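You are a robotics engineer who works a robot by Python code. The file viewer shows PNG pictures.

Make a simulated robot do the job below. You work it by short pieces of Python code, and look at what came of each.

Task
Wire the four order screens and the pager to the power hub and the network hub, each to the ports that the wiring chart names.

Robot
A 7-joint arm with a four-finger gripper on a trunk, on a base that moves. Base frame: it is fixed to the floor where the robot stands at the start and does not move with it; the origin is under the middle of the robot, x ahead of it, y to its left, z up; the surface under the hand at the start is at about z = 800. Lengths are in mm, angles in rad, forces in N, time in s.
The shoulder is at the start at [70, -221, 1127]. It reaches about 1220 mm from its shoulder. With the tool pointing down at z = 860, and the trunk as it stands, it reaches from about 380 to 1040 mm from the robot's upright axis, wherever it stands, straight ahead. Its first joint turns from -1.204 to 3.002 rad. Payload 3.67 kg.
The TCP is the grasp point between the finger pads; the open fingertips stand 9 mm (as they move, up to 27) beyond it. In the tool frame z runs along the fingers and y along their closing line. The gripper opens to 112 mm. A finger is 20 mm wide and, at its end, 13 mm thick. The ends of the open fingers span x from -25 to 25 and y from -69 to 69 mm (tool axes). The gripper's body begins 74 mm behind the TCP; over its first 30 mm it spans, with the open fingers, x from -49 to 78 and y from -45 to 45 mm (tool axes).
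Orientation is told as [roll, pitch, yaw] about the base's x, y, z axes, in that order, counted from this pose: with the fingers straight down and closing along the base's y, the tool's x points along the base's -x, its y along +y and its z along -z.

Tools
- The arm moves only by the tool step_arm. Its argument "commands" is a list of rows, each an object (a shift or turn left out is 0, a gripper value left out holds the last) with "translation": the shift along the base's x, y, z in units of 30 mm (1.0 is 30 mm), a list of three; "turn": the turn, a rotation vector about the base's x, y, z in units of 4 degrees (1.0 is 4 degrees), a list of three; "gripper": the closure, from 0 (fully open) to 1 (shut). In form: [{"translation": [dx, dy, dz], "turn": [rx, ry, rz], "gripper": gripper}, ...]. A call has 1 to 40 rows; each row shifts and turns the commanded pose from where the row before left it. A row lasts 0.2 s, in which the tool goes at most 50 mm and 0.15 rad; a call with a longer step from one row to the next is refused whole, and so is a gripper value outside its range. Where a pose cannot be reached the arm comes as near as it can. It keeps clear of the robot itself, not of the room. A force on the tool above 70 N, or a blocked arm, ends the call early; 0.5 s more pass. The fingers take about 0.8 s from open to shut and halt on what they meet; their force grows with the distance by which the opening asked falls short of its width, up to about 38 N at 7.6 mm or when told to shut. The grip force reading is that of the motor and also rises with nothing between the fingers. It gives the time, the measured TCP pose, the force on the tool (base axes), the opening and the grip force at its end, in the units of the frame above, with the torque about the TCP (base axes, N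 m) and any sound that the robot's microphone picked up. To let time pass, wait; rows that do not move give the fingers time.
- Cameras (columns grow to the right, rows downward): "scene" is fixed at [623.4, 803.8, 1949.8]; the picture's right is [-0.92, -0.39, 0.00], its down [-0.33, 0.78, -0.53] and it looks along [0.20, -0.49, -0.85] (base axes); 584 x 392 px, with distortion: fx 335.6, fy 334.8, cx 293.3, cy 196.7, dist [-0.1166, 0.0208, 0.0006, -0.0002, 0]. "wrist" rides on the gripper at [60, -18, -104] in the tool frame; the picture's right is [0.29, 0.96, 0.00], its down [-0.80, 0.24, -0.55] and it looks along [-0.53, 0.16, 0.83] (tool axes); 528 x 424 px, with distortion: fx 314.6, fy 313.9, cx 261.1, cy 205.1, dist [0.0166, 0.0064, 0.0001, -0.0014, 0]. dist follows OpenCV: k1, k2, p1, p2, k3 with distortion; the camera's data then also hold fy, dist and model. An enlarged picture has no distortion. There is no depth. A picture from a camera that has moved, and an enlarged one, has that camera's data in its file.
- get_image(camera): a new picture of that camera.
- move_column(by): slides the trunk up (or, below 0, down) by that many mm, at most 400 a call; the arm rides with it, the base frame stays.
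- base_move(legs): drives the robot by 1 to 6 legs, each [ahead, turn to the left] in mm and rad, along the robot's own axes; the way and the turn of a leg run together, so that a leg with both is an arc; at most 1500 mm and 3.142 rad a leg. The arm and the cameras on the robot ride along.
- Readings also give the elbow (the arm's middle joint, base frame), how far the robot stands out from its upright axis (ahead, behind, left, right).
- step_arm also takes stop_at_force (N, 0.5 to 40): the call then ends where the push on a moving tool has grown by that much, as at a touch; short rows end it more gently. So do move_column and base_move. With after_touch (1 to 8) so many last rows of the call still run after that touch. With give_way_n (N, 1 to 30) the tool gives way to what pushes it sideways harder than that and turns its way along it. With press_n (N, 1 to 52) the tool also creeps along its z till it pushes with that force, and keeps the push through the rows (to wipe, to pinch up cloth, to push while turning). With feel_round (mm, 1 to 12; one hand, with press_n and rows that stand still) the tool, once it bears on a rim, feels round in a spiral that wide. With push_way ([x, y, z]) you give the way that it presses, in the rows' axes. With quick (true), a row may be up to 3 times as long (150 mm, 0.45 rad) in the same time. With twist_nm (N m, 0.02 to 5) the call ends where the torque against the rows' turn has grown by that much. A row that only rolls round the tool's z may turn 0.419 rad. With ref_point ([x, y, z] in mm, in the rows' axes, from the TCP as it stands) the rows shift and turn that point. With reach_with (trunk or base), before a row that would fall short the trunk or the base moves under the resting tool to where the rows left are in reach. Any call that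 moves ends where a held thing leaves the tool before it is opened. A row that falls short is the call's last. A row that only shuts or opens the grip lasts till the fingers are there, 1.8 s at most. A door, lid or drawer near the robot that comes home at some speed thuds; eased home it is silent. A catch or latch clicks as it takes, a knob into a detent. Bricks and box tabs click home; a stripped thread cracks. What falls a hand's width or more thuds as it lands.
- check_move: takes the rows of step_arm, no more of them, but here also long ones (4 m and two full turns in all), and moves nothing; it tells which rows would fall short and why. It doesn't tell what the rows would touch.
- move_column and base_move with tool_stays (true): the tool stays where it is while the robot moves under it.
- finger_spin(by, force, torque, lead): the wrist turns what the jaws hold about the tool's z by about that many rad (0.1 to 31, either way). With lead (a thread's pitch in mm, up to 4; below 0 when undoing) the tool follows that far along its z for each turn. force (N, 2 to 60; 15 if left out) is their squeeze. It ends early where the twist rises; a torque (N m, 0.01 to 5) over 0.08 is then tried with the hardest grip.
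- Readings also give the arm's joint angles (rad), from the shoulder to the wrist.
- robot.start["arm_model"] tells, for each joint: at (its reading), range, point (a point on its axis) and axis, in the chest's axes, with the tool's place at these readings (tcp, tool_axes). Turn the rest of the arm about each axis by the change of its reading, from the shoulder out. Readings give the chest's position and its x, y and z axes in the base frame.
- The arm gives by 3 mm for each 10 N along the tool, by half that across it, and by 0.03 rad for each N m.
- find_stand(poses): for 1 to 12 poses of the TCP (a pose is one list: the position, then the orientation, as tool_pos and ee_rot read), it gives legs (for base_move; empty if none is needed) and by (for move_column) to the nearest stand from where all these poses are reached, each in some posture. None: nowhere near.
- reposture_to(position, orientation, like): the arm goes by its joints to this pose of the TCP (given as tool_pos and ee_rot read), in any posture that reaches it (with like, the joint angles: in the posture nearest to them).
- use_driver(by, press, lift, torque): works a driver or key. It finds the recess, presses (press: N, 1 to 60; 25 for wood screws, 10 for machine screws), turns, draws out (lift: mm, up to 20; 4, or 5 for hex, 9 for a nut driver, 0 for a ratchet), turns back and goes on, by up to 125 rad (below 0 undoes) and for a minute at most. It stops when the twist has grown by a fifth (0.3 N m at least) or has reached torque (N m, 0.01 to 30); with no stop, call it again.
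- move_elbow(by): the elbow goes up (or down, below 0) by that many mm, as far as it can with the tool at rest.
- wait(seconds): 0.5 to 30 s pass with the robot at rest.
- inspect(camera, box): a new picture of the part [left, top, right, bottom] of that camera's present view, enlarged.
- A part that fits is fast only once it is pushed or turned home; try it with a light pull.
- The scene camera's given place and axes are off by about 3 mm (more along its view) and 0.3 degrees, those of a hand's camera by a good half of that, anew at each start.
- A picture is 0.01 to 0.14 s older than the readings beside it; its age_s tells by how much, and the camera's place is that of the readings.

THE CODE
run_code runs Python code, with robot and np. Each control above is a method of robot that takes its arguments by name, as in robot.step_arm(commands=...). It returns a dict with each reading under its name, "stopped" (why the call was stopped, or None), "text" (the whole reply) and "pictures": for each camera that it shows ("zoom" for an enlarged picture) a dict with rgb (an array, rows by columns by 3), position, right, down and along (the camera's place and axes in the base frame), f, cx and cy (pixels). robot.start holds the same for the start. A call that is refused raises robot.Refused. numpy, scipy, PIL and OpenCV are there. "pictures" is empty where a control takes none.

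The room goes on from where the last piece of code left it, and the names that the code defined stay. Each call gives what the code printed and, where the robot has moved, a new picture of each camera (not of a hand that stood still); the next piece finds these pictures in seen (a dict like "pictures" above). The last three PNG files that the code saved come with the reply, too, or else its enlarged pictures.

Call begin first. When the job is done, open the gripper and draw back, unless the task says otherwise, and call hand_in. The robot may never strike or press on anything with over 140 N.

Request:
begin()

```text
The code runs in /workdir/runs/start0.
time: 0.0
tool_pos: [634.6, 43.5, 1348.7]
ee_rot: [-0.001, -0.001, 0.0]
wrist_force: [-0.6, -0.1, -0.1]
torque: [-0.03, 0.01, -0.04]
gripper_width: 111.9
finger_force: 0.1
joint angles: [2.887, 0.024, 0.571, 1.555, -0.159, -1.384, 0.581]
elbow: [232.4, -215.8, 1621.7]
trunk travel left (down, up): [-575.0, 265.0]
robot x, y, heading: [-1.0, 2.0, 0.002]
stands out: [693.0, 280.0, 300.0, 303.0]
chest position: [-0.4, 0.1, 1126.3]
chest axes: [[1.0, 0.0, -0.0001], [0.0, 1.0, 0.0002], [0.0001, -0.0002, 1.0]]
at 0 s; pictures: scene, wrist
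```

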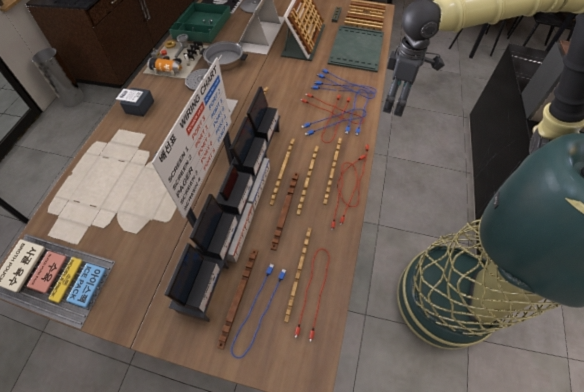

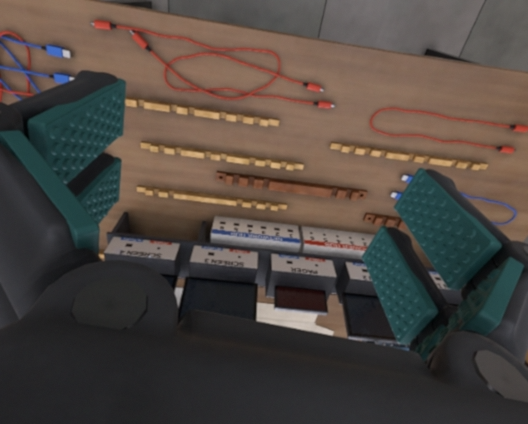

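```python
from PIL import Image
import cv2, json
print({k:(v if k not in('pictures','text') else None) for k,v in robot.start.items()})
for k,p in robot.start['pictures'].items():
    print(k,{a:b for a,b in p.items() if a!='rgb'})
def save(p,name,scale=1):
    im=Image.fromarray(np.asarray(p['rgb'] if isinstance(p,dict) else p).astype(np.uint8))
    if scale!=1: im=im.resize((int(im.width*scale),int(im.height*scale)),Image.BICUBIC)
    im.save(name)
r=robot.inspect(camera='scene',box=[140,40,290,230]); save(r['pictures']['zoom'],'a.png')
print({a:(b if a!='rgb' else b.shape) for a,b in r['pictures']['zoom'].items()})
r=robot.inspect(camera='scene',box=[260,50,400,240]); save(r['pictures']['zoom'],'b.png')
r=robot.inspect(camera='scene',box=[150,180,370,380]); save(r['pictures']['zoom'],'c.png')
```

```text
{'stopped': None, 'text': None, 'time': 0.0, 'tool_pos': [634.6, 43.5, 1348.7], 'ee_rot': [-0.001, -0.001, 0.0], 'wrist_force': [-0.6, -0.1, -0.1], 'torque': [-0.03, 0.01, -0.04], 'gripper_width': 111.9, 'finger_force': 0.1, 'joint angles': [2.887, 0.024, 0.571, 1.555, -0.159, -1.384, 0.581], 'elbow': [232.4, -215.8, 1621.7], 'trunk travel left (down, up)': [-575.0, 265.0], 'robot x, y, heading': [-1.0, 2.0, 0.002], 'stands out': [693.0, 280.0, 300.0, 303.0], 'chest position': [-0.4, 0.1, 1126.3], 'chest axes': [[1.0, 0.0, -0.0001], [0.0, 1.0, 0.0002], [0.0001, -0.0002, 1.0]], 'pictures': None, 'arm_model': {'at': [2.88608, 0.02356, 0.57002, 1.55491, -0.15917, -1.38474, 0.58067], 'range': [[-1.15192, 2.96706], [-0.40143, 2.56563], [-2.56563, 2.56563], [0.03491, 2.51327], [-2.86234, 2.86234], [-2.00713, 2.00713], [-3.00197, 3.00197]], 'point': [[69.8, -136.0, 0.1], [69.8, -221.3, 0.1], [109.2, -224.9, 151.0], [231.1, -213.7, 495.8], [366.0, -132.1, 502.9], [634.2, 43.8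, 442.5], [634.3, 43.8, 387.5]], 'axis': [[0.0, -1.0, 0.0002], [0.9676, 0.0, -0.2526], [0.2526, -0.0235, 0.9673], [-0.5172, 0.8416, 0.1555], [0.8217, 0.5391, -0.185], [0.5486, -0.8361, 0.0003], [0.0002, -0.0003, -1.0]], 'slides': [False, False, False, False, False, False, False], 'tcp': [634.3, 43.8, 221.0], 'tool_axes': [[-1.0, 0.0001, -0.0002], [0.0001, 1.0, -0.0003], [0.0002, -0.0003, -1.0]]}}
scene {'position': array([ 623.4,  803.8, 1949.8]), 'right': array([-0.9228, -0.3852,  0.    ]), 'down': array([-0.3267,  0.7826, -0.5299]), 'along': array([ 0.2041, -0.489 , -0.8481]), 'f': 335.6, 'cx': 293.3, 'cy': 196.7, 'fy': 334.8, 'dist': array([-0.1166,  0.0208,  0.0006, -0.0002,  0.    ]), 'model': 'radial', 'age_s': 0.07}
wrist {'position': array([ 574.7,   25.1, 1452.6]), 'right': array([-2.883e-01,  9.575e-01, -3.000e-04]), 'down': array([0.7963, 0.2398, 0.5552]), 'along': array([ 0.5317,  0.1598, -0.8317]), 'f': 314.6, 'cx': 261.1, 'cy': 205.1, 'fy': 313.9, 'dist': array([ 0.0166,  0.0064,  0.0001, -0.0014,  0.    ]), 'model': 'radial', 'age_s': 0.077}
{'position': array([ 623.4,  803.8, 1949.8]), 'right': array([-0.9228, -0.3852,  0.    ]), 'down': array([-0.3267,  0.7826, -0.5299]), 'along': array([ 0.2041, -0.489 , -0.8481]), 'f': 657.2, 'cx': 453.3, 'cy': 324.3, 'age_s': 0.07, 'rgb': (391, 584, 3)}
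at 0 s; pictures: a.png, b.png, c.png
```

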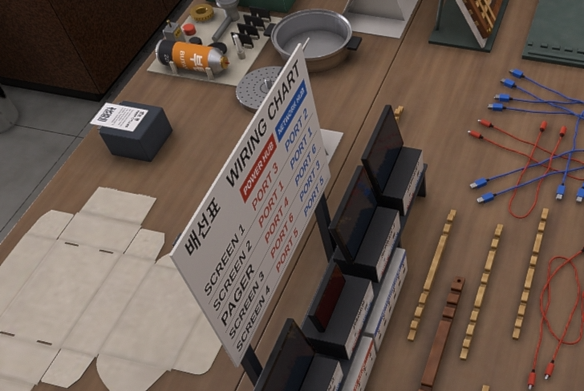

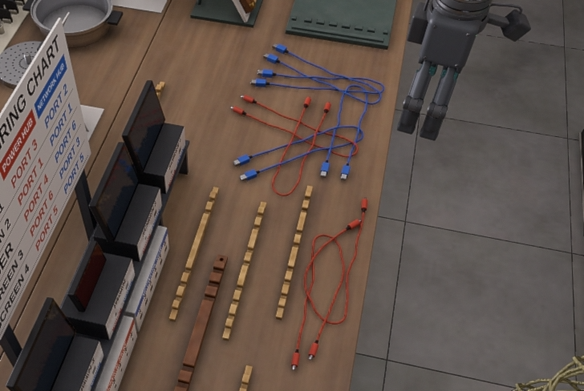

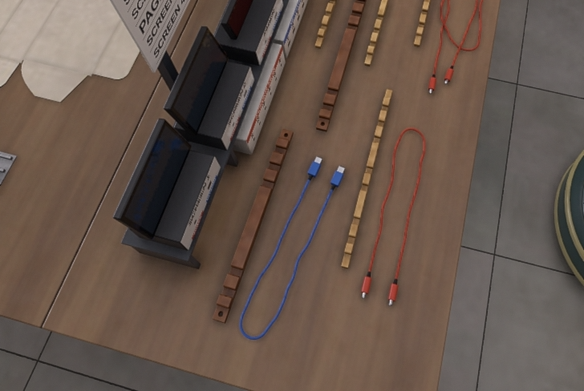

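```python
from scipy.spatial.transform import Rotation as Rot
R0=np.array([[-1,0,0],[0,1,0],[0,0,-1.]])
def ray(p,u,v):
    if 'dist' in p and p['dist'] is not None and np.any(p['dist']):
        K=np.array([[p['f'],0,p['cx']],[0,p.get('fy',p['f']),p['cy']],[0,0,1]])
        x,y=cv2.undistortPoints(np.array([[[u,v]]],float),K,np.array(p['dist'],float))[0,0]
    else:
        x,y=(u-p['cx'])/p['f'],(v-p['cy'])/p.get('fy',p['f'])
    d=np.array(p['along'])+x*np.array(p['right'])+y*np.array(p['down'])
    return np.array(p['position'],float),d/np.linalg.norm(d)
def hit(p,u,v,z=800,ax=2):
    o,d=ray(p,u,v); return o+d*(z-o[ax])/d[ax]
def proj(p,P):
    P=np.atleast_2d(np.array(P,float))-np.array(p['position'])
    c=np.stack([P@p['right'],P@p['down'],P@p['along']],1)
    K=np.array([[p['f'],0,p['cx']],[0,p.get('fy',p['f']),p['cy']],[0,0,1]])
    dist=np.array(p.get('dist',np.zeros(5)),float)
    return cv2.projectPoints(c,np.zeros(3),np.zeros(3),K,dist)[0][:,0]
def tri(obs):
    A=np.zeros((3,3));b=np.zeros(3);rs=[]
    for p,u,v in obs:
        o,d=ray(p,u,v);M=np.eye(3)-np.outer(d,d);A+=M;b+=M@o;rs.append((o,M))
    X=np.linalg.solve(A,b)
    return X,[round(float(np.linalg.norm(M@(X-o))),2) for o,M in rs]
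np.set_printoptions(precision=2,suppress=True,linewidth=160)
S=robot.start['pictures']['scene'];W=robot.start['pictures']['wrist']
for n,(u,v) in dict(tableedge1=(335,391),tableedge2=(393,10),shelf=(208,320),hubnear=(232,262),hubfar=(267,175),blueplug=(270,270),redplug=(298,332),blue2=(322,74),red2=(366,150)).items():
    print(n,hit(S,u,v))
r=robot.inspect(camera='scene',box=[160,60,240,200]); save(r['pictures']['zoom'],'a.png',1.5)
r=robot.inspect(camera='wrist',box=[90,190,270,320]); save(r['pictures']['zoom']['rgb'][::-1,::-1],'b.png',1.5)
r=robot.inspect(camera='wrist',box=[250,190,430,320]); save(r['pictures']['zoom']['rgb'][::-1,::-1],'c.png',1.5)
```

```text
tableedge1 [512.09 739.28 800.  ]
tableedge2 [  853.33 -1480.89   800.  ]
shelf [975.68 700.74 800.  ]
hubnear [997.45 484.76 800.  ]
hubfar [1044.07   83.76  800.  ]
blueplug [857.7  458.45 800.  ]
redplug [684.21 618.   800.  ]
blue2 [1057.59 -635.8   800.  ]
red2 [ 695.52 -211.69  800.  ]
at 0 s; pictures: a.png, b.png, c.png
```

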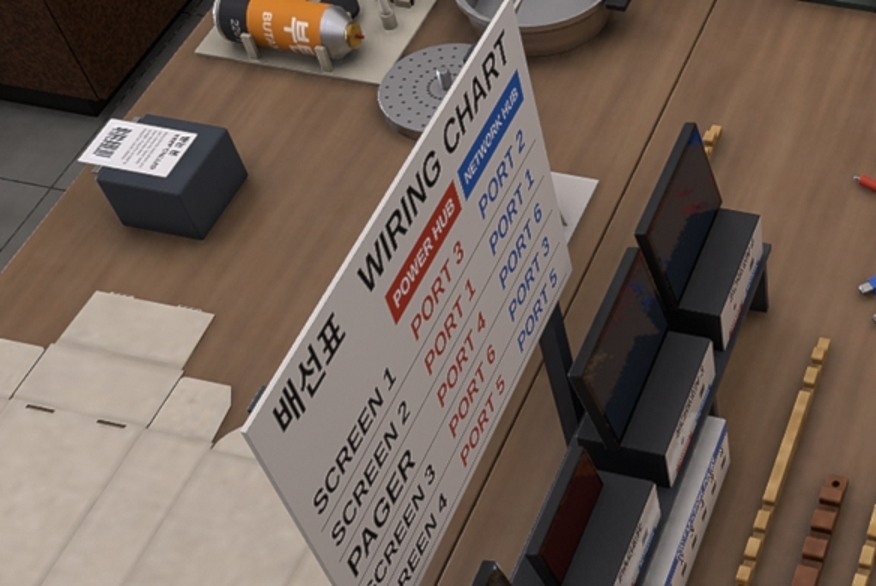

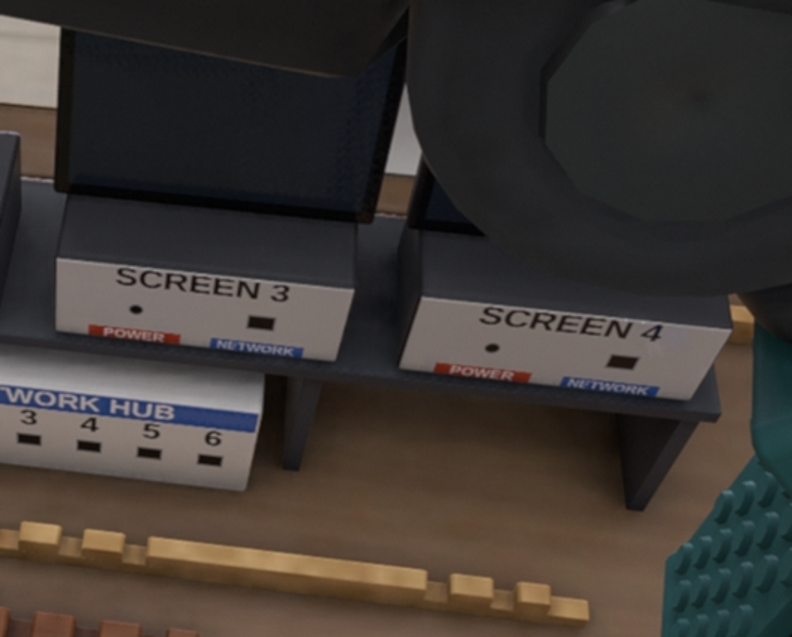

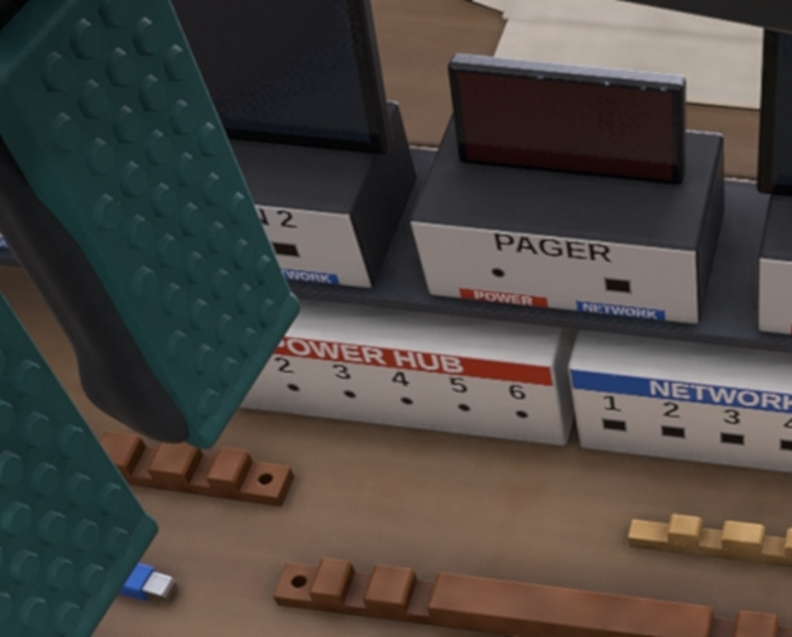

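```python
last=robot.start
def Rtool(rpy): return Rot.from_euler('xyz',rpy).as_matrix()@R0
def rpy_of(R): return Rot.from_matrix(R@R0.T).as_euler('xyz')
def upd(r):
    global last
    if 'tool_pos' in r: last=r
    return r
def pose():
    return np.array(last['tool_pos'],float),Rtool(last['ee_rot'])
def brief(r=None):
    r=r or last
    print('t',r['time'],'pos',r['tool_pos'],'rot',r['ee_rot'],'F',r['wrist_force'],'T',r['torque'],'w',r['gripper_width'],'ff',r['finger_force'],'stop',r['stopped'], {k:r[k] for k in r if 'sound' in k or 'heard' in k})
def mkrows(p0,Ra,p1,Rb,step=40,rstep=0.12,grip=None):
    d=np.array(p1,float)-p0; rv=Rot.from_matrix(Rb@Ra.T).as_rotvec()
    n=int(max(1,np.ceil(np.linalg.norm(d)/step),np.ceil(np.linalg.norm(rv)/rstep)))
    row={'translation':list(map(float,d/n/30)),'turn':list(map(float,rv/n/np.radians(4)))}
    if grip is not None: row['gripper']=grip
    return [dict(row) for _ in range(n)]
def go(p=None,rpy=None,R=None,step=40,rstep=0.12,grip=None,quiet=False,**kw):
    p0,Ra=pose()
    p1=p0 if p is None else np.array(p,float)
    Rb=R if R is not None else (Ra if rpy is None else Rtool(rpy))
    rows=mkrows(p0,Ra,p1,Rb,step,rstep,grip)
    while rows:
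        r=upd(robot.step_arm(commands=rows[:40],**kw)); rows=rows[40:]
        if r['stopped']: break
    if not quiet or r['stopped']: brief(r)
    return r
def chk(p,rpy):
    p0,Ra=pose()
    r=robot.check_move(commands=mkrows(p0,Ra,p,Rtool(rpy),100,0.3))
    print(r['text'])
def shot(cam='wrist'):
    r=robot.get_image(camera=cam); return r['pictures'][cam]
def zoom(box,cam='wrist'):
    return robot.inspect(camera=cam,box=[float(b) for b in box])['pictures']['zoom']
def saveflip(p,name,scale=1): save(p['rgb'][::-1,::-1],name,scale)
chk([600,200,1250],[0,-0.7,0])
r=go([620,220,1250],[0,-0.7,0])
print(r['text']); print(r.keys())
```

```text
every row is in reach
t 1.7 pos [621.4, 218.3, 1249.9] rot [0.003, -0.694, -0.003] F [0.6, -0.2, 0.1] T [0.03, 0.0, 0.0] w 111.9 ff 0.0 stop None {}
time: 1.7
tool_pos: [621.4, 218.3, 1249.9]
ee_rot: [0.003, -0.694, -0.003]
wrist_force: [0.6, -0.2, 0.1]
torque: [0.03, 0.0, 0.0]
gripper_width: 111.9
finger_force: 0.0
joint angles: [2.871, -0.094, 0.904, 1.833, -0.988, -0.824, 1.478]
elbow: [228.4, -143.3, 1617.3]
joints allow a turn about the tool's z of: [1.571, -4.538]
trunk travel left (down, up): [-575.0, 265.0]
robot x, y, heading: [-1.0, 2.0, 0.002]
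stands out: [646.0, 280.0, 300.0, 300.0]
chest position: [-0.4, 0.1, 1126.3]
chest axes: [[1.0, -0.0002, -0.0002], [0.0002, 1.0, 0.0002], [0.0002, -0.0002, 1.0]]
dict_keys(['stopped', 'text', 'time', 'tool_pos', 'ee_rot', 'wrist_force', 'torque', 'gripper_width', 'finger_force', 'joint angles', 'elbow', "joints allow a turn about the tool's z of", 'trunk travel left (down, up)', 'robot x, y, heading', 'stands out', 'chest position', 'chest axes', 'pictures'])
at 2 s; pictures: scene, wrist
```

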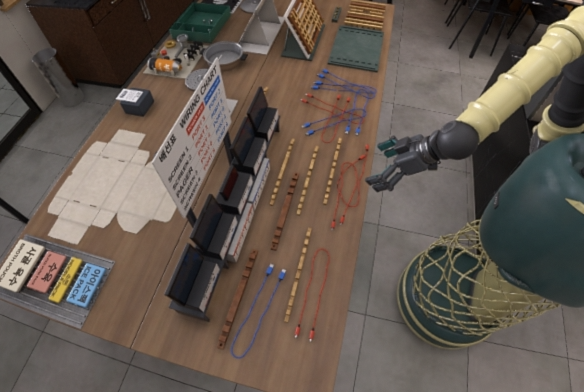

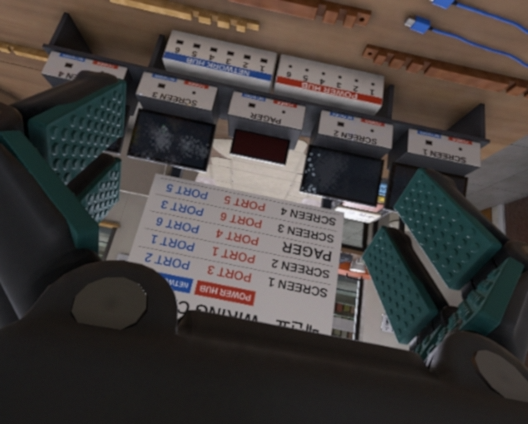

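```python
V={}
V['w1']=seen['wrist']
z=zoom([120,160,360,340]); saveflip(z,'a.png',1.3)
V['z1a']=zoom([40,10,290,150]); saveflip(V['z1a'],'b.png',1.5)
V['z1b']=zoom([260,40,500,200]); saveflip(V['z1b'],'c.png',1.5)
print(V['z1a']['rgb'].shape,{a:b for a,b in V['z1a'].items() if a!='rgb'})
```

```text
(425, 528, 3) {'position': array([ 507.2,  199.2, 1291.9]), 'right': array([-0.22,  0.96, -0.18]), 'down': array([0.26, 0.24, 0.94]), 'along': array([ 0.94,  0.16, -0.3 ]), 'f': 672.2, 'cx': 466.2, 'cy': 468.3, 'age_s': 0.07}
at 2 s; pictures: a.png, b.png, c.png
```

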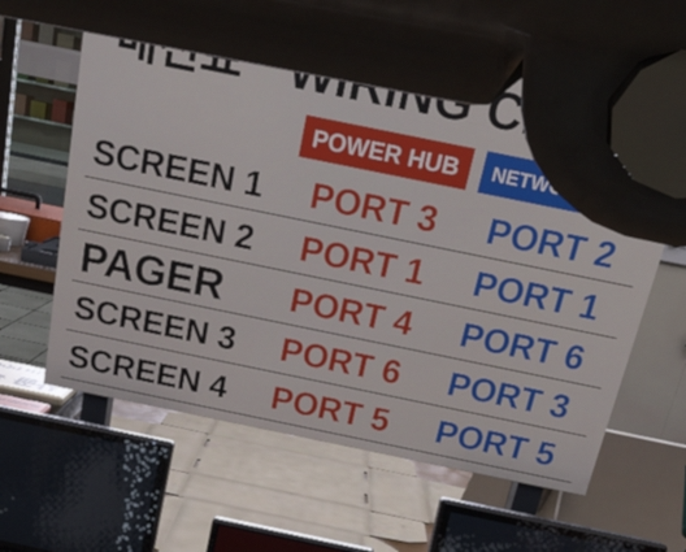

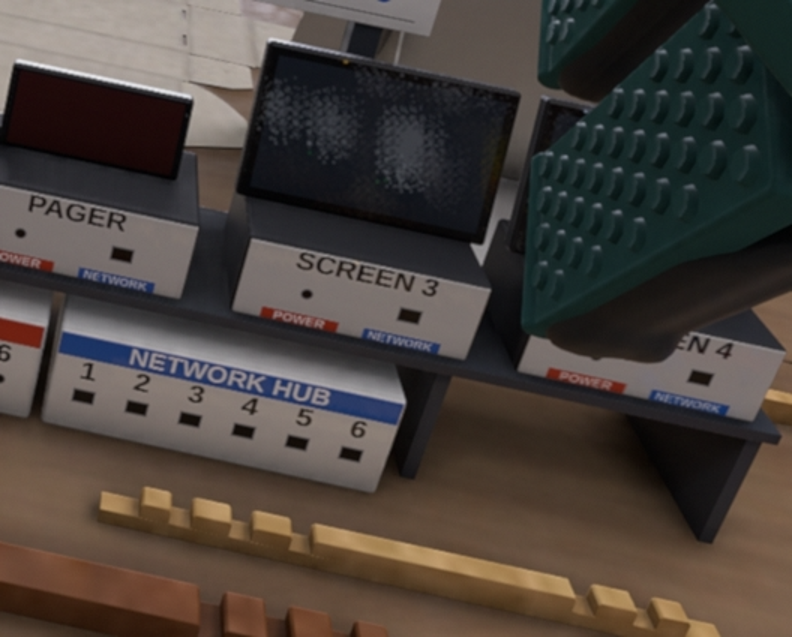

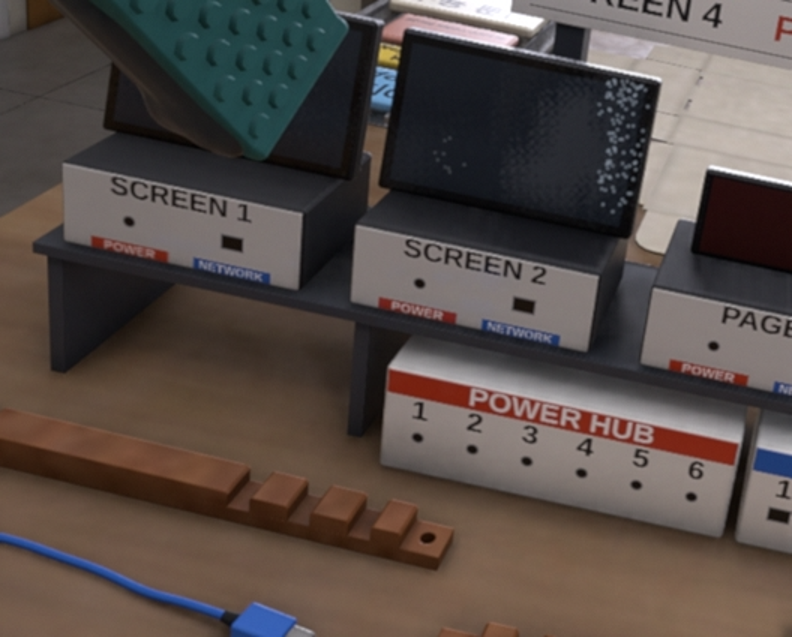

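```python
for p in ([700,450,1150],[700,150,1150],[720,-150,1150],[800,-450,1150]):
    chk(p,[0,0,0])
imgs=[]
for i,p in enumerate(([660,480,1150],[680,200,1150],[700,-120,1150],[760,-450,1150])):
    go(p,[0,0,0]); V['s%d'%i]=shot(); imgs.append(V['s%d'%i]['rgb'][::-1,::-1])
save(np.vstack([np.hstack(imgs[:2]),np.hstack(imgs[2:])]),'a.png',1.3)
```

```text
every row is in reach
every row is in reach
every row is in reach
every row is in reach
t 6.2 pos [658.8, 470.9, 1153.0] rot [0.004, -0.034, -0.001] F [0.5, 0.0, 0.1] T [0.01, 0.02, 0.02] w 111.9 ff 0.1 stop None {}
t 8.1 pos [679.8, 198.1, 1151.8] rot [-0.002, 0.001, 0.002] F [-0.7, 0.7, -0.2] T [-0.01, 0.06, 0.0] w 111.9 ff 0.1 stop None {}
t 10.3 pos [695.7, -120.2, 1150.7] rot [0.0, -0.001, 0.003] F [-0.1, 1.0, 0.4] T [0.0, 0.03, 0.0] w 111.9 ff 0.1 stop None {}
t 13.2 pos [760.6, -448.0, 1147.1] rot [-0.001, -0.002, -0.006] F [0.1, 0.4, -0.4] T [-0.01, 0.01, 0.0] w 111.9 ff 0.0 stop None {}
at 13 s; pictures: scene, wrist, a.png
```

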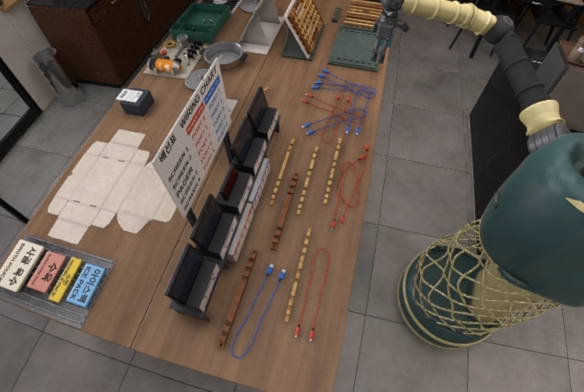

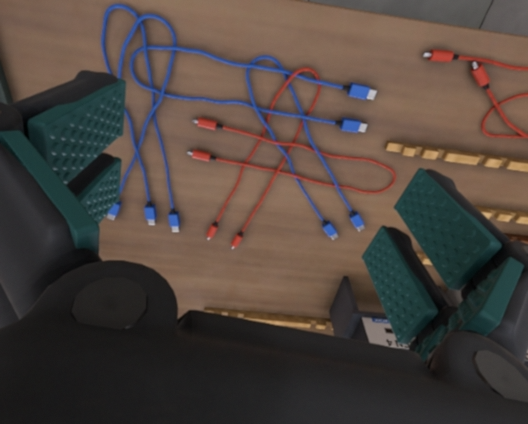

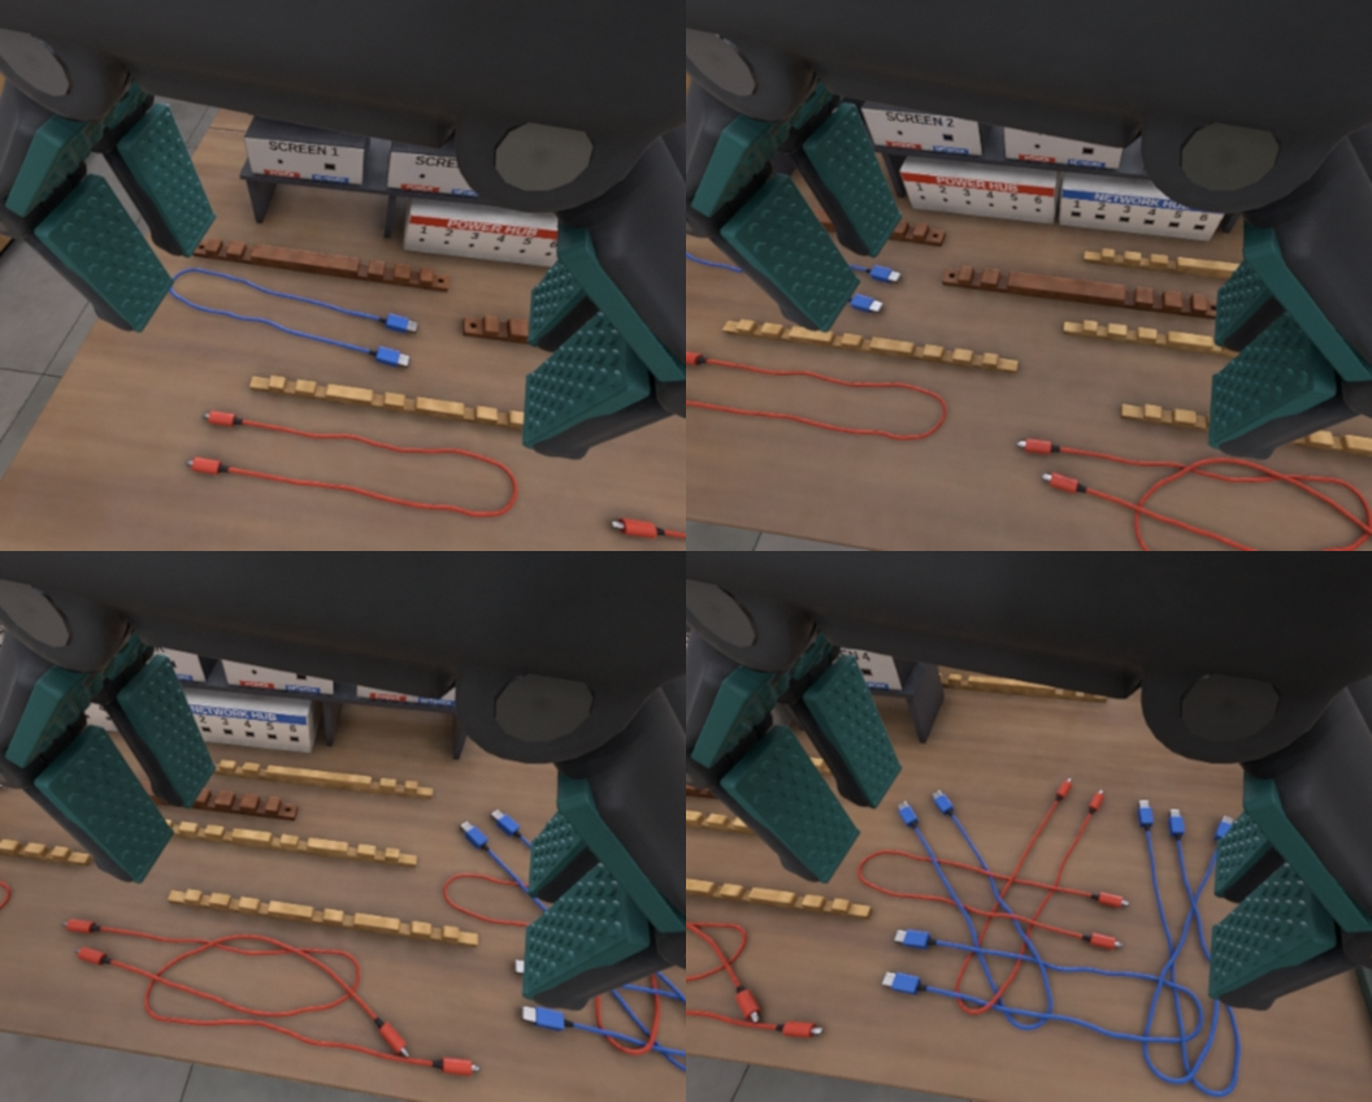

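```python
def ortho(p,x0,x1,y0,y1,z=803,s=1.0):
    # picture: up = +x, left = +y
    xs=x1-(np.arange(int((x1-x0)*s))+.5)/s; ys=y1-(np.arange(int((y1-y0)*s))+.5)/s
    X,Y=np.meshgrid(xs,ys,indexing='ij')
    P=np.stack([X.ravel(),Y.ravel(),np.full(X.size,z)],1)
    return sample(p,P,X.shape)
def fastproj(p,P):
    Q=P-np.array(p['position'])
    zc=Q@p['along']; x=Q@p['right']/zc; y=Q@p['down']/zc
    k1,k2,p1,p2,k3=p.get('dist',np.zeros(5))
    r2=x*x+y*y; f=1+k1*r2+k2*r2*r2+k3*r2**3
    xd=x*f+2*p1*x*y+p2*(r2+2*x*x); yd=y*f+p1*(r2+2*y*y)+2*p2*x*y
    u=p['f']*xd+p['cx']; v=p.get('fy',p['f'])*yd+p['cy']
    bad=(zc<=1)|(r2>3); u[bad]=-100; v[bad]=-100
    return np.stack([u,v],1)
def sample(p,P,shape):
    uv=fastproj(p,P).astype(np.float32)
    return cv2.remap(np.ascontiguousarray(p['rgb']).astype(np.uint8),uv[:,0].reshape(shape),uv[:,1].reshape(shape),cv2.INTER_CUBIC)
def grid(img,x1,y1,s,step=100,col=(255,255,0)):
    img=img.copy();H,Wd=img.shape[:2]
    for x in np.arange(np.floor(x1/step)*step,x1-H/s,-step):
        r=int((x1-x)*s); cv2.line(img,(0,r),(8,r),col,1); cv2.putText(img,'%d'%x,(10,r+4),0,0.4,col,1)
        for y in np.arange(np.floor(y1/step)*step,y1-Wd/s,-step):
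            c=int((y1-y)*s); cv2.drawMarker(img,(c,r),col,cv2.MARKER_CROSS,5,1)
    for y in np.arange(np.floor(y1/step)*step,y1-Wd/s,-step):
        c=int((y1-y)*s); cv2.line(img,(c,0),(c,8),col,1); cv2.putText(img,'%d'%y,(c-14,20),0,0.4,col,1)
    return img
save(grid(ortho(S,500,1200,-900,800,s=0.9),1200,800,0.9),'a.png')
save(grid(ortho(V['s3'],650,1150,-800,-150,s=1.8),1150,-150,1.8,50),'b.png')
z1=zoom([320,60,400,150]); z2=zoom([100,180,200,250]); z3=zoom([305,195,385,255]); z4=zoom([180,105,240,175])
save(np.vstack([np.hstack([z1['rgb'][::-1,::-1][:420],z2['rgb'][::-1,::-1][:420]]),np.hstack([z3['rgb'][::-1,::-1][:420],z4['rgb'][::-1,::-1][:420]])]),'c.png',1.2)
```

```text
at 13 s; pictures: a.png, b.png, c.png
```

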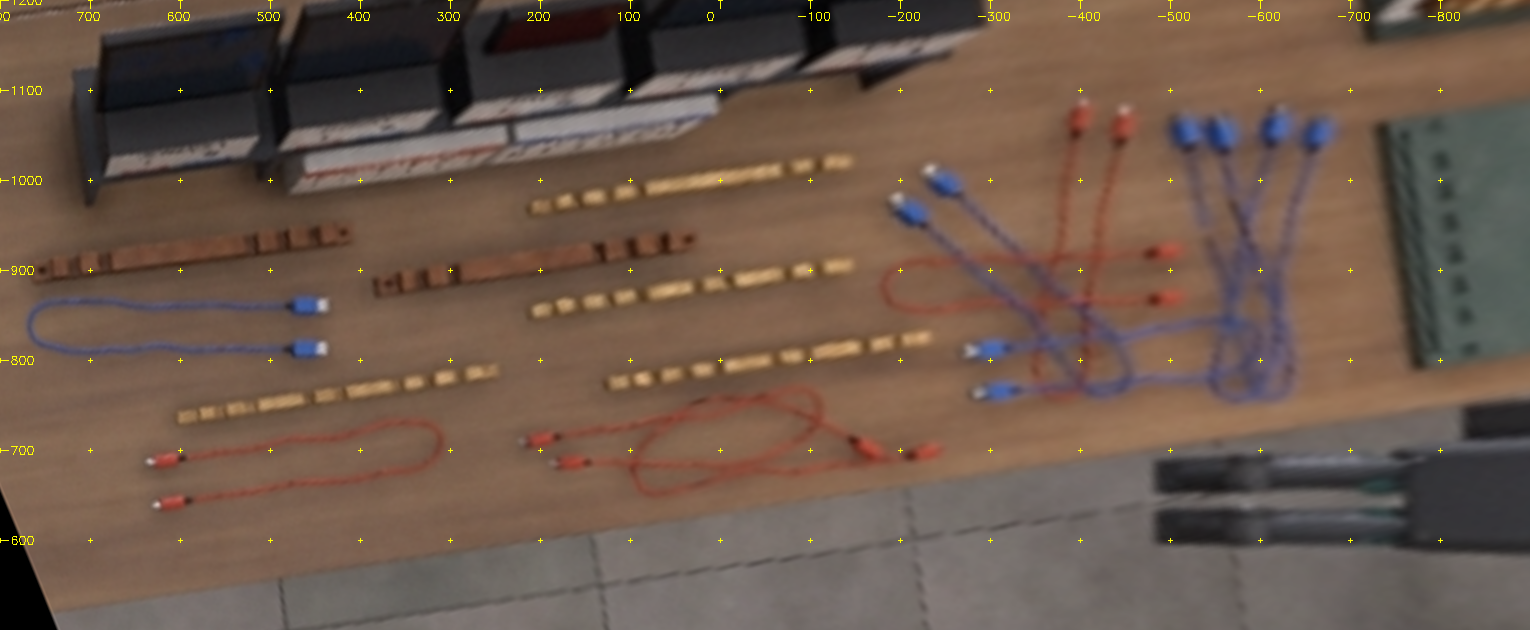

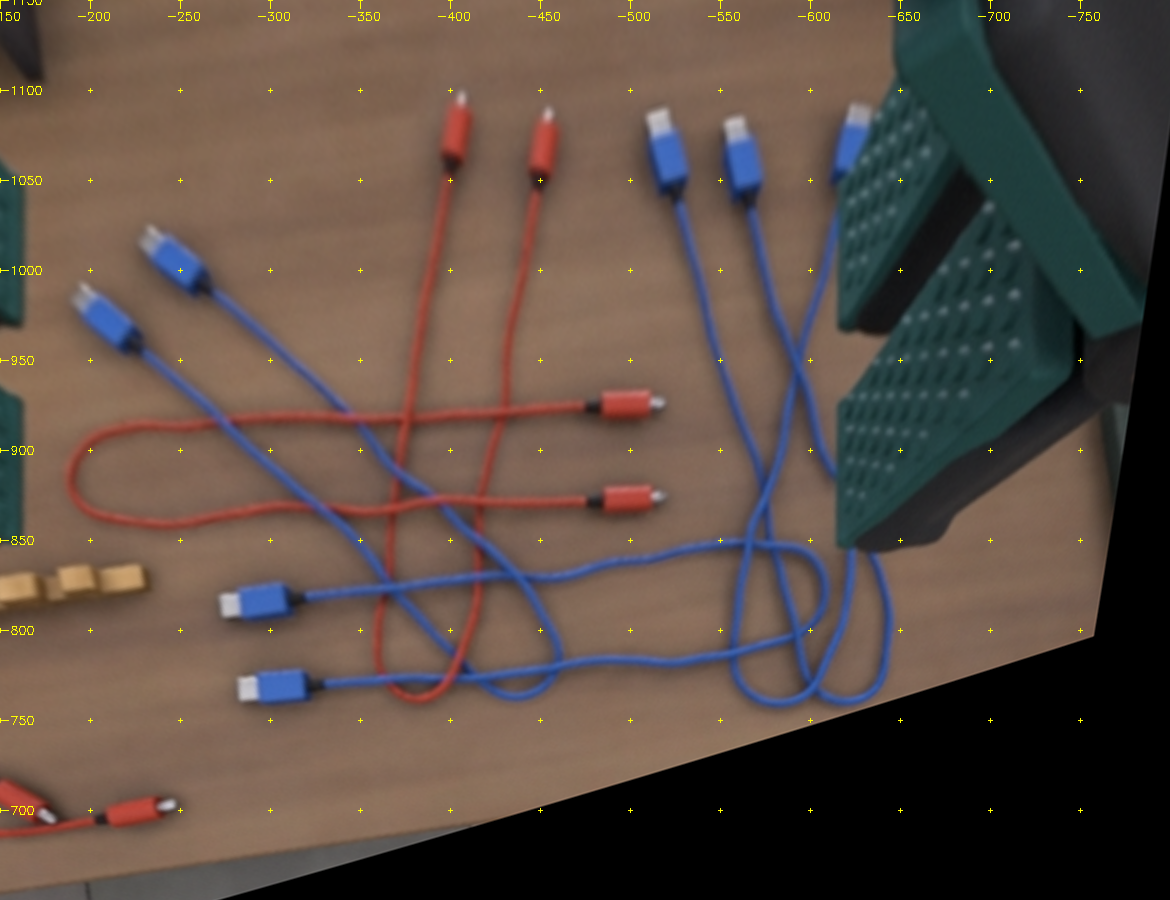

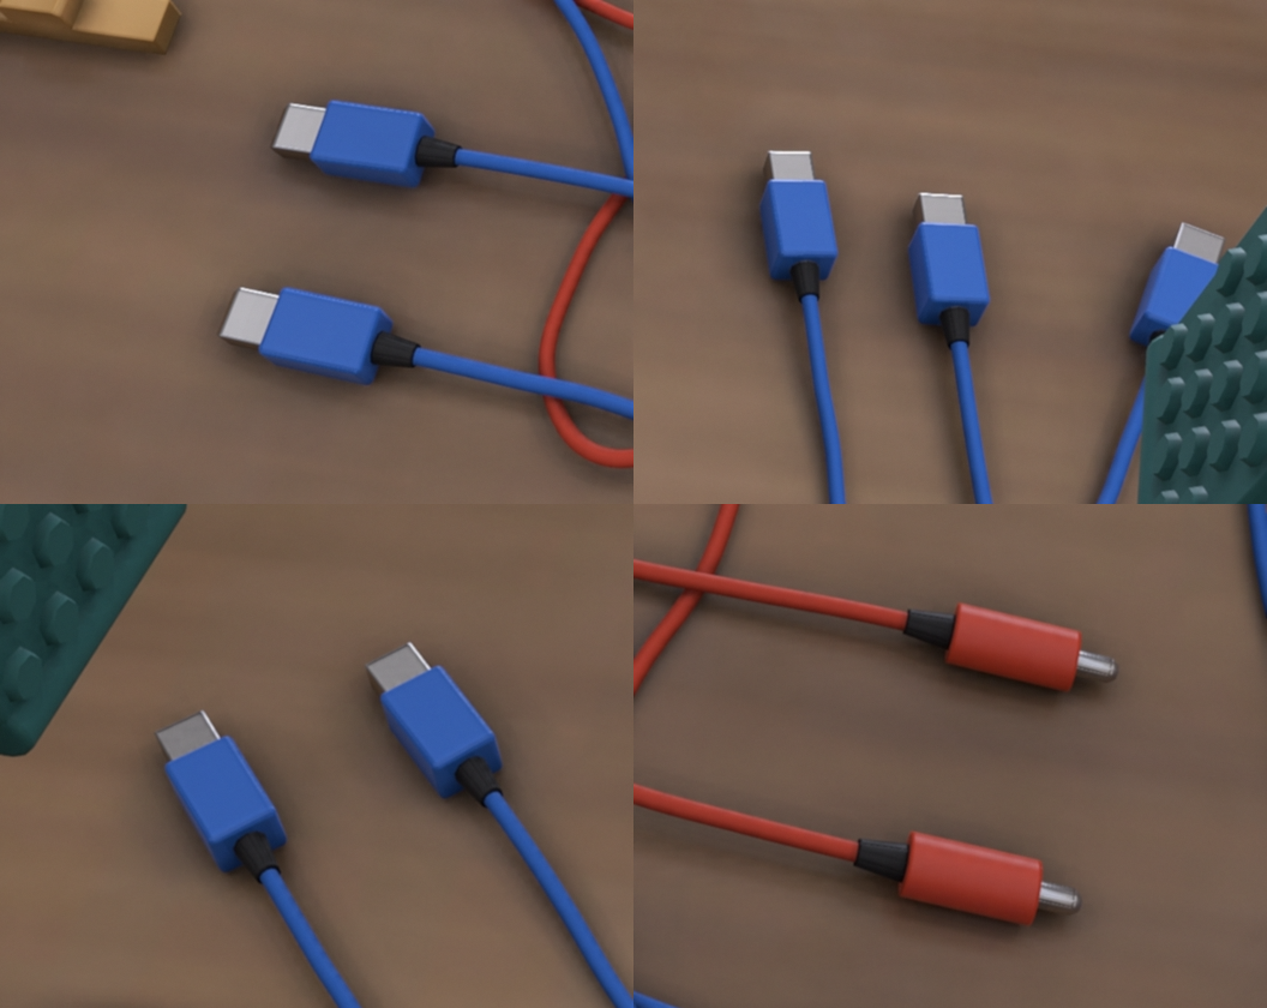

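```python
go([720,50,1050],[0,-0.35,0.15]); r=upd(robot.wait(seconds=0.5)); brief()
V['h1']=shot(); 
go([720,380,1050],[0,-0.35,0.15]); r=upd(robot.wait(seconds=0.5)); brief()
V['h2']=shot()
save(V['h1'],'a.png',2); save(V['h2'],'b.png',2); save(V['w1'],'c.png',2)
```

```text
t 16.3 pos [721.1, 48.9, 1054.1] rot [0.0, -0.345, 0.153] F [-0.8, -0.4, 0.1] T [0.05, -0.01, 0.0] w 111.9 ff 0.0 stop None {}
t 16.8 pos [721.1, 50.1, 1055.0] rot [0.0, -0.345, 0.153] F [0.7, -0.1, 0.0] T [0.0, 0.02, -0.02] w 111.9 ff 0.0 stop None {}
t 19.2 pos [721.8, 380.0, 1047.1] rot [-0.001, -0.353, 0.149] F [-0.6, -1.2, 0.5] T [0.0, -0.01, -0.02] w 111.9 ff 0.1 stop None {}
t 19.7 pos [720.8, 380.7, 1046.8] rot [-0.001, -0.353, 0.149] F [-0.2, 0.8, 0.9] T [0.0, -0.03, 0.01] w 111.9 ff 0.1 stop None {}
at 20 s; pictures: scene, wrist, a.png, b.png, c.png
```

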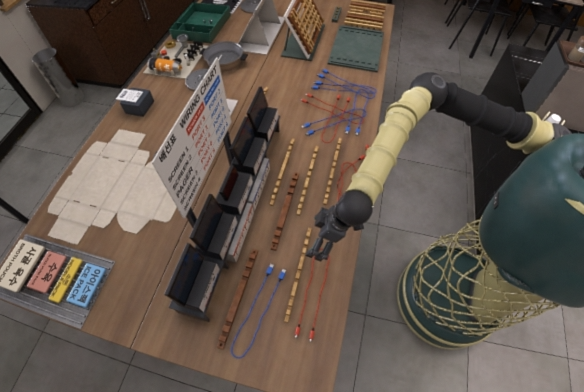

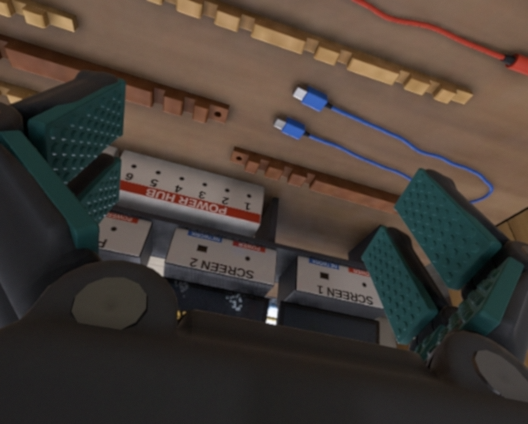

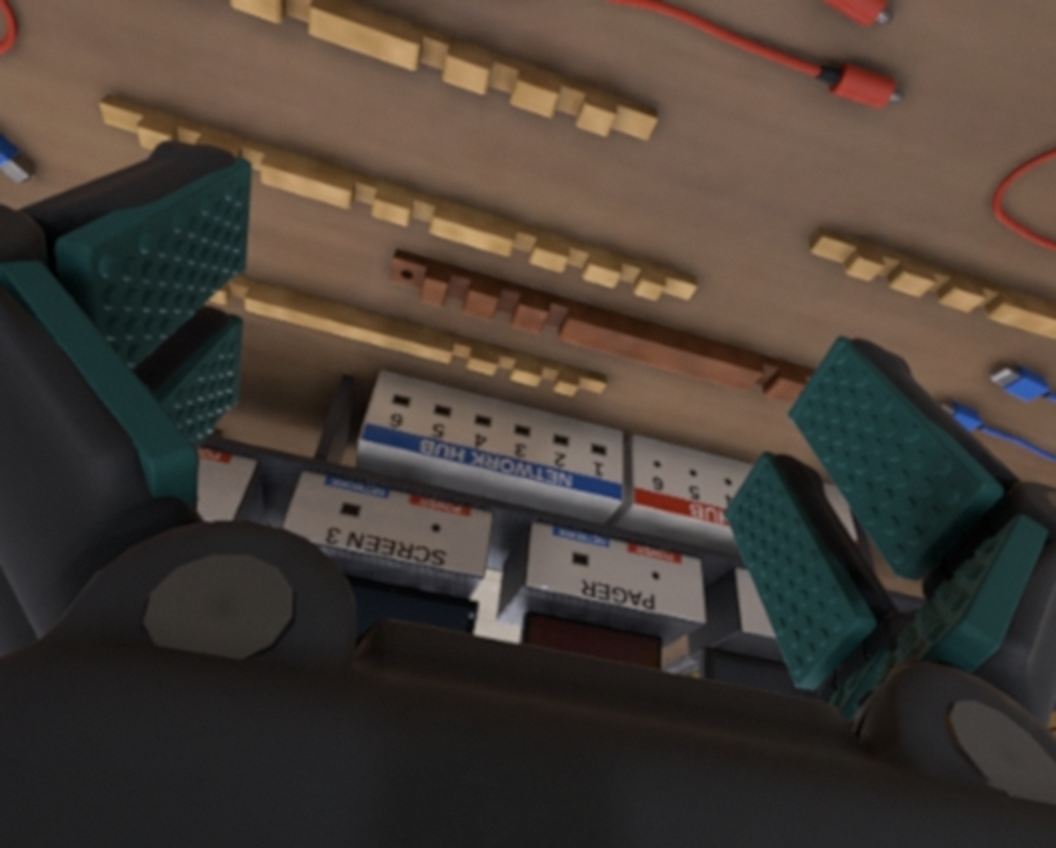

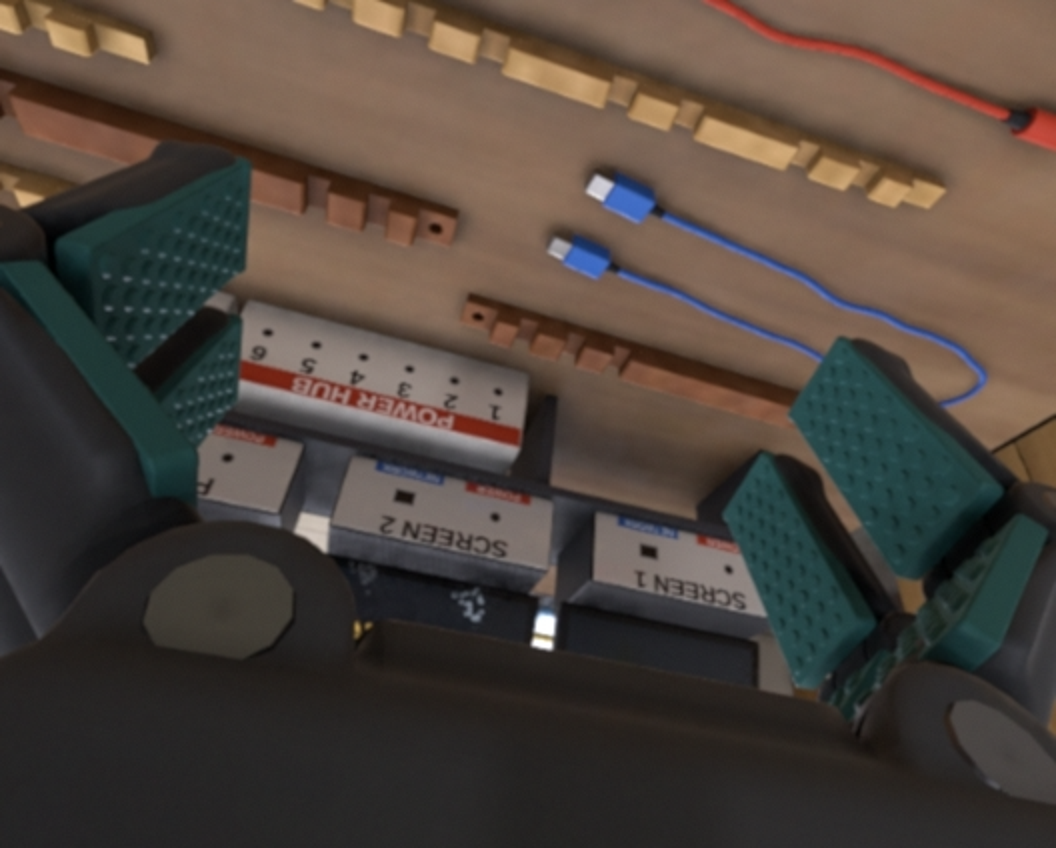

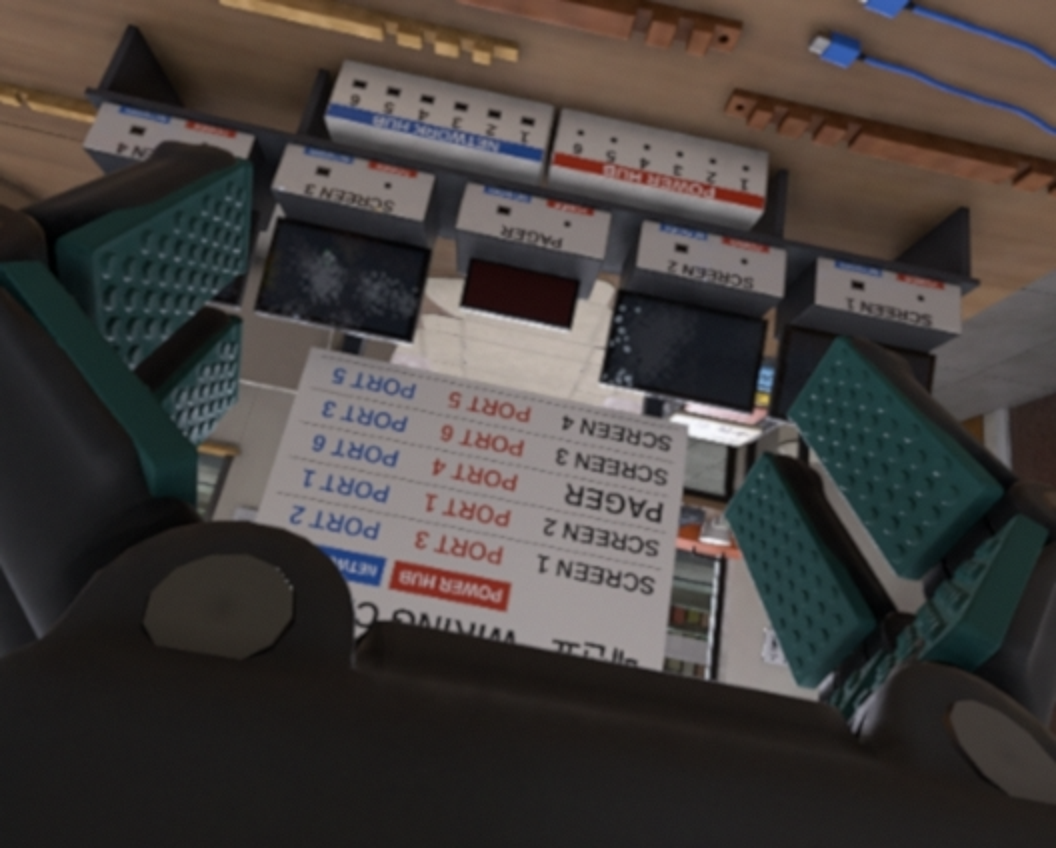

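```python
def h(p,u,v,s=2): return (p,(u+.5)/s-.5,(v+.5)/s-.5)
obs={
'N6':[h(V['h1'],401,400),h(V['w1'],359,83)],
'N1':[h(V['h1'],600,449),h(V['w1'],527,121)],
'P6':[h(V['h1'],656,464),h(V['w1'],580,132),h(V['h2'],267,332)],
'P1':[h(V['w1'],746,168),h(V['h2'],498,391)],
'S3n':[h(V['h1'],350,510),h(V['w1'],323,171)],
'S3p':[h(V['h1'],435,527),h(V['w1'],387,185)],
'PGn':[h(V['h1'],580,559),h(V['w1'],503,210)],
'PGp':[h(V['h1'],655,575),h(V['w1'],567,223),h(V['h2'],227,457)],
'S2n':[h(V['h2'],404,497),h(V['w1'],681,247)],
'S2p':[h(V['h2'],495,517),h(V['w1'],744,261)],
'S1n':[h(V['h2'],649,552),h(V['w1'],857,285)],
'S1p':[h(V['h2'],728,569),h(V['w1'],921,298)],
'hubcornerbot':[h(V['h2'],528,375),h(V['w1'],768,152)],
'hubcornertop':[h(V['h2'],520,446),h(V['w1'],764,211)],
'S2top':[h(V['h2'],550,569),h(V['w1'],783,298)],
'S2bot':[h(V['h2'],552,499),h(V['w1'],784,250)],
}
PT={}
for k,o in obs.items():
    PT[k],e=tri(o); print(k,PT[k],e)
print(np.degrees(np.arctan2(*( (PT['N6']-PT['P1'])[[0,1]]*[1,-1]))),np.degrees(np.arctan2(*( (PT['S3n']-PT['S1p'])[[0,1]]*[1,-1]))))
a=np.radians(8.5); U=np.array([np.cos(a),np.sin(a),0]); Vv=np.array([-np.sin(a),np.cos(a),0])
for k in PT: print(k,np.array([PT[k]@U,PT[k]@Vv,PT[k][2]]))
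print(robot.find_stand(poses=[[960,620,940,0,0,0.15],[1070,-120,940,0,0,0.15],[1050,-660,830,0,0,0],[640,600,830,0,0,1.6],[700,-200,830,0,0,-1.5],[700,150,830,0,0,1.5]])['text'])
```

```text
N6 [1053.11   66.66  826.89] [0.01, 0.01]
N1 [1025.93  235.93  829.13] [1.03, 1.03]
P6 [1020.64  289.55  827.09] [0.04, 0.5, 0.48]
P1 [993.34 458.62 829.26] [1.26, 1.26]
S3n [1075.3    54.84  921.14] [0.26, 0.26]
S3p [1066.33  118.03  920.57] [0.37, 0.37]
PGn [1048.33  233.59  921.55] [0.43, 0.43]
PGp [1039.29  297.62  920.67] [0.11, 0.45, 0.4]
S2n [1023.5   413.24  920.33] [0.21, 0.21]
S2p [1016.6   478.51  919.11] [0.71, 0.71]
S1n [1007.89  601.    914.17] [0.31, 0.31]
S1p [1002.29  670.66  911.05] [0.9, 0.9]
hubcornerbot [991.28 480.06 804.26] [0.48, 0.48]
hubcornertop [995.7  483.22 869.99] [1.98, 1.98]
S2top [1022.59  527.69  943.27] [1.29, 1.29]
S2bot [1019.42  523.1   889.56] [1.39, 1.39]
8.669780107724511 6.761356515995024
N6 [1051.39  -89.73  826.89]
N1 [1049.54   81.7   829.13]
P6 [1052.23  135.51  827.09]
P1 [1050.22  306.76  829.26]
S3n [1071.59 -104.7   921.14]
S3p [1072.06  -40.88  920.57]
PGn [1071.34   76.07  921.55]
PGp [1071.86  140.73  920.67]
S2n [1073.34  257.42  920.33]
S2p [1076.16  323.    919.11]
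S1n [1085.65  445.43  914.17]
S1p [1090.41  515.15  911.05]
hubcornerbot [1051.35  328.26  804.26]
hubcornertop [1056.19  330.73  869.99]
S2top [1089.36  370.75  943.27]
S2bot [1085.54  366.68  889.56]
legs: [[0.0, 0.541], [437.3, 0.0], [0.0, -0.541]]
by: 200.0
at 20 s; pictures: scene, wrist
```

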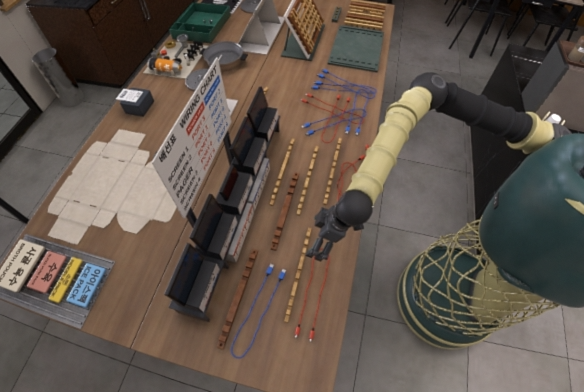

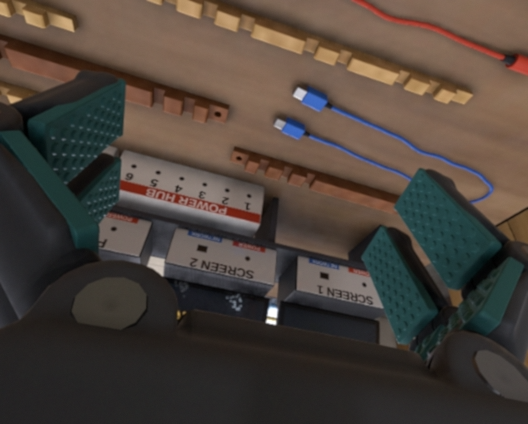

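```python
import time
go([600,-100,1250],[0,0,0])
r=upd(robot.base_move(legs=[[0,0.553],[300,0],[0,-0.143]])); print(r['text'])
```

```text
t 23.0 pos [600.9, -101.0, 1249.2] rot [0.005, -0.006, 0.004] F [-0.3, -0.1, 0.2] T [0.0, 0.03, -0.01] w 111.9 ff 0.1 stop None {}
time: 27.7
tool_pos: [838.6, 314.6, 1248.9]
ee_rot: [-0.001, 0.001, 0.43]
wrist_force: [-0.3, -0.6, 0.4]
torque: [0.0, 0.04, 0.0]
gripper_width: 111.9
finger_force: 0.0
joint angles: [2.187, 0.709, 1.518, 1.897, -1.011, -1.747, 1.225]
elbow: [847.4, -151.2, 1366.2]
trunk travel left (down, up): [-576.0, 264.0]
robot x, y, heading: [251.4, 163.0, 0.424]
stands out: [656.0, 280.0, 300.0, 611.0]
chest position: [250.8, 159.7, 1127.2]
chest axes: [[0.9106, 0.4133, -0.0003], [-0.4133, 0.9106, 0.0002], [0.0004, 0.0, 1.0]]
at 28 s; pictures: scene, wrist
```

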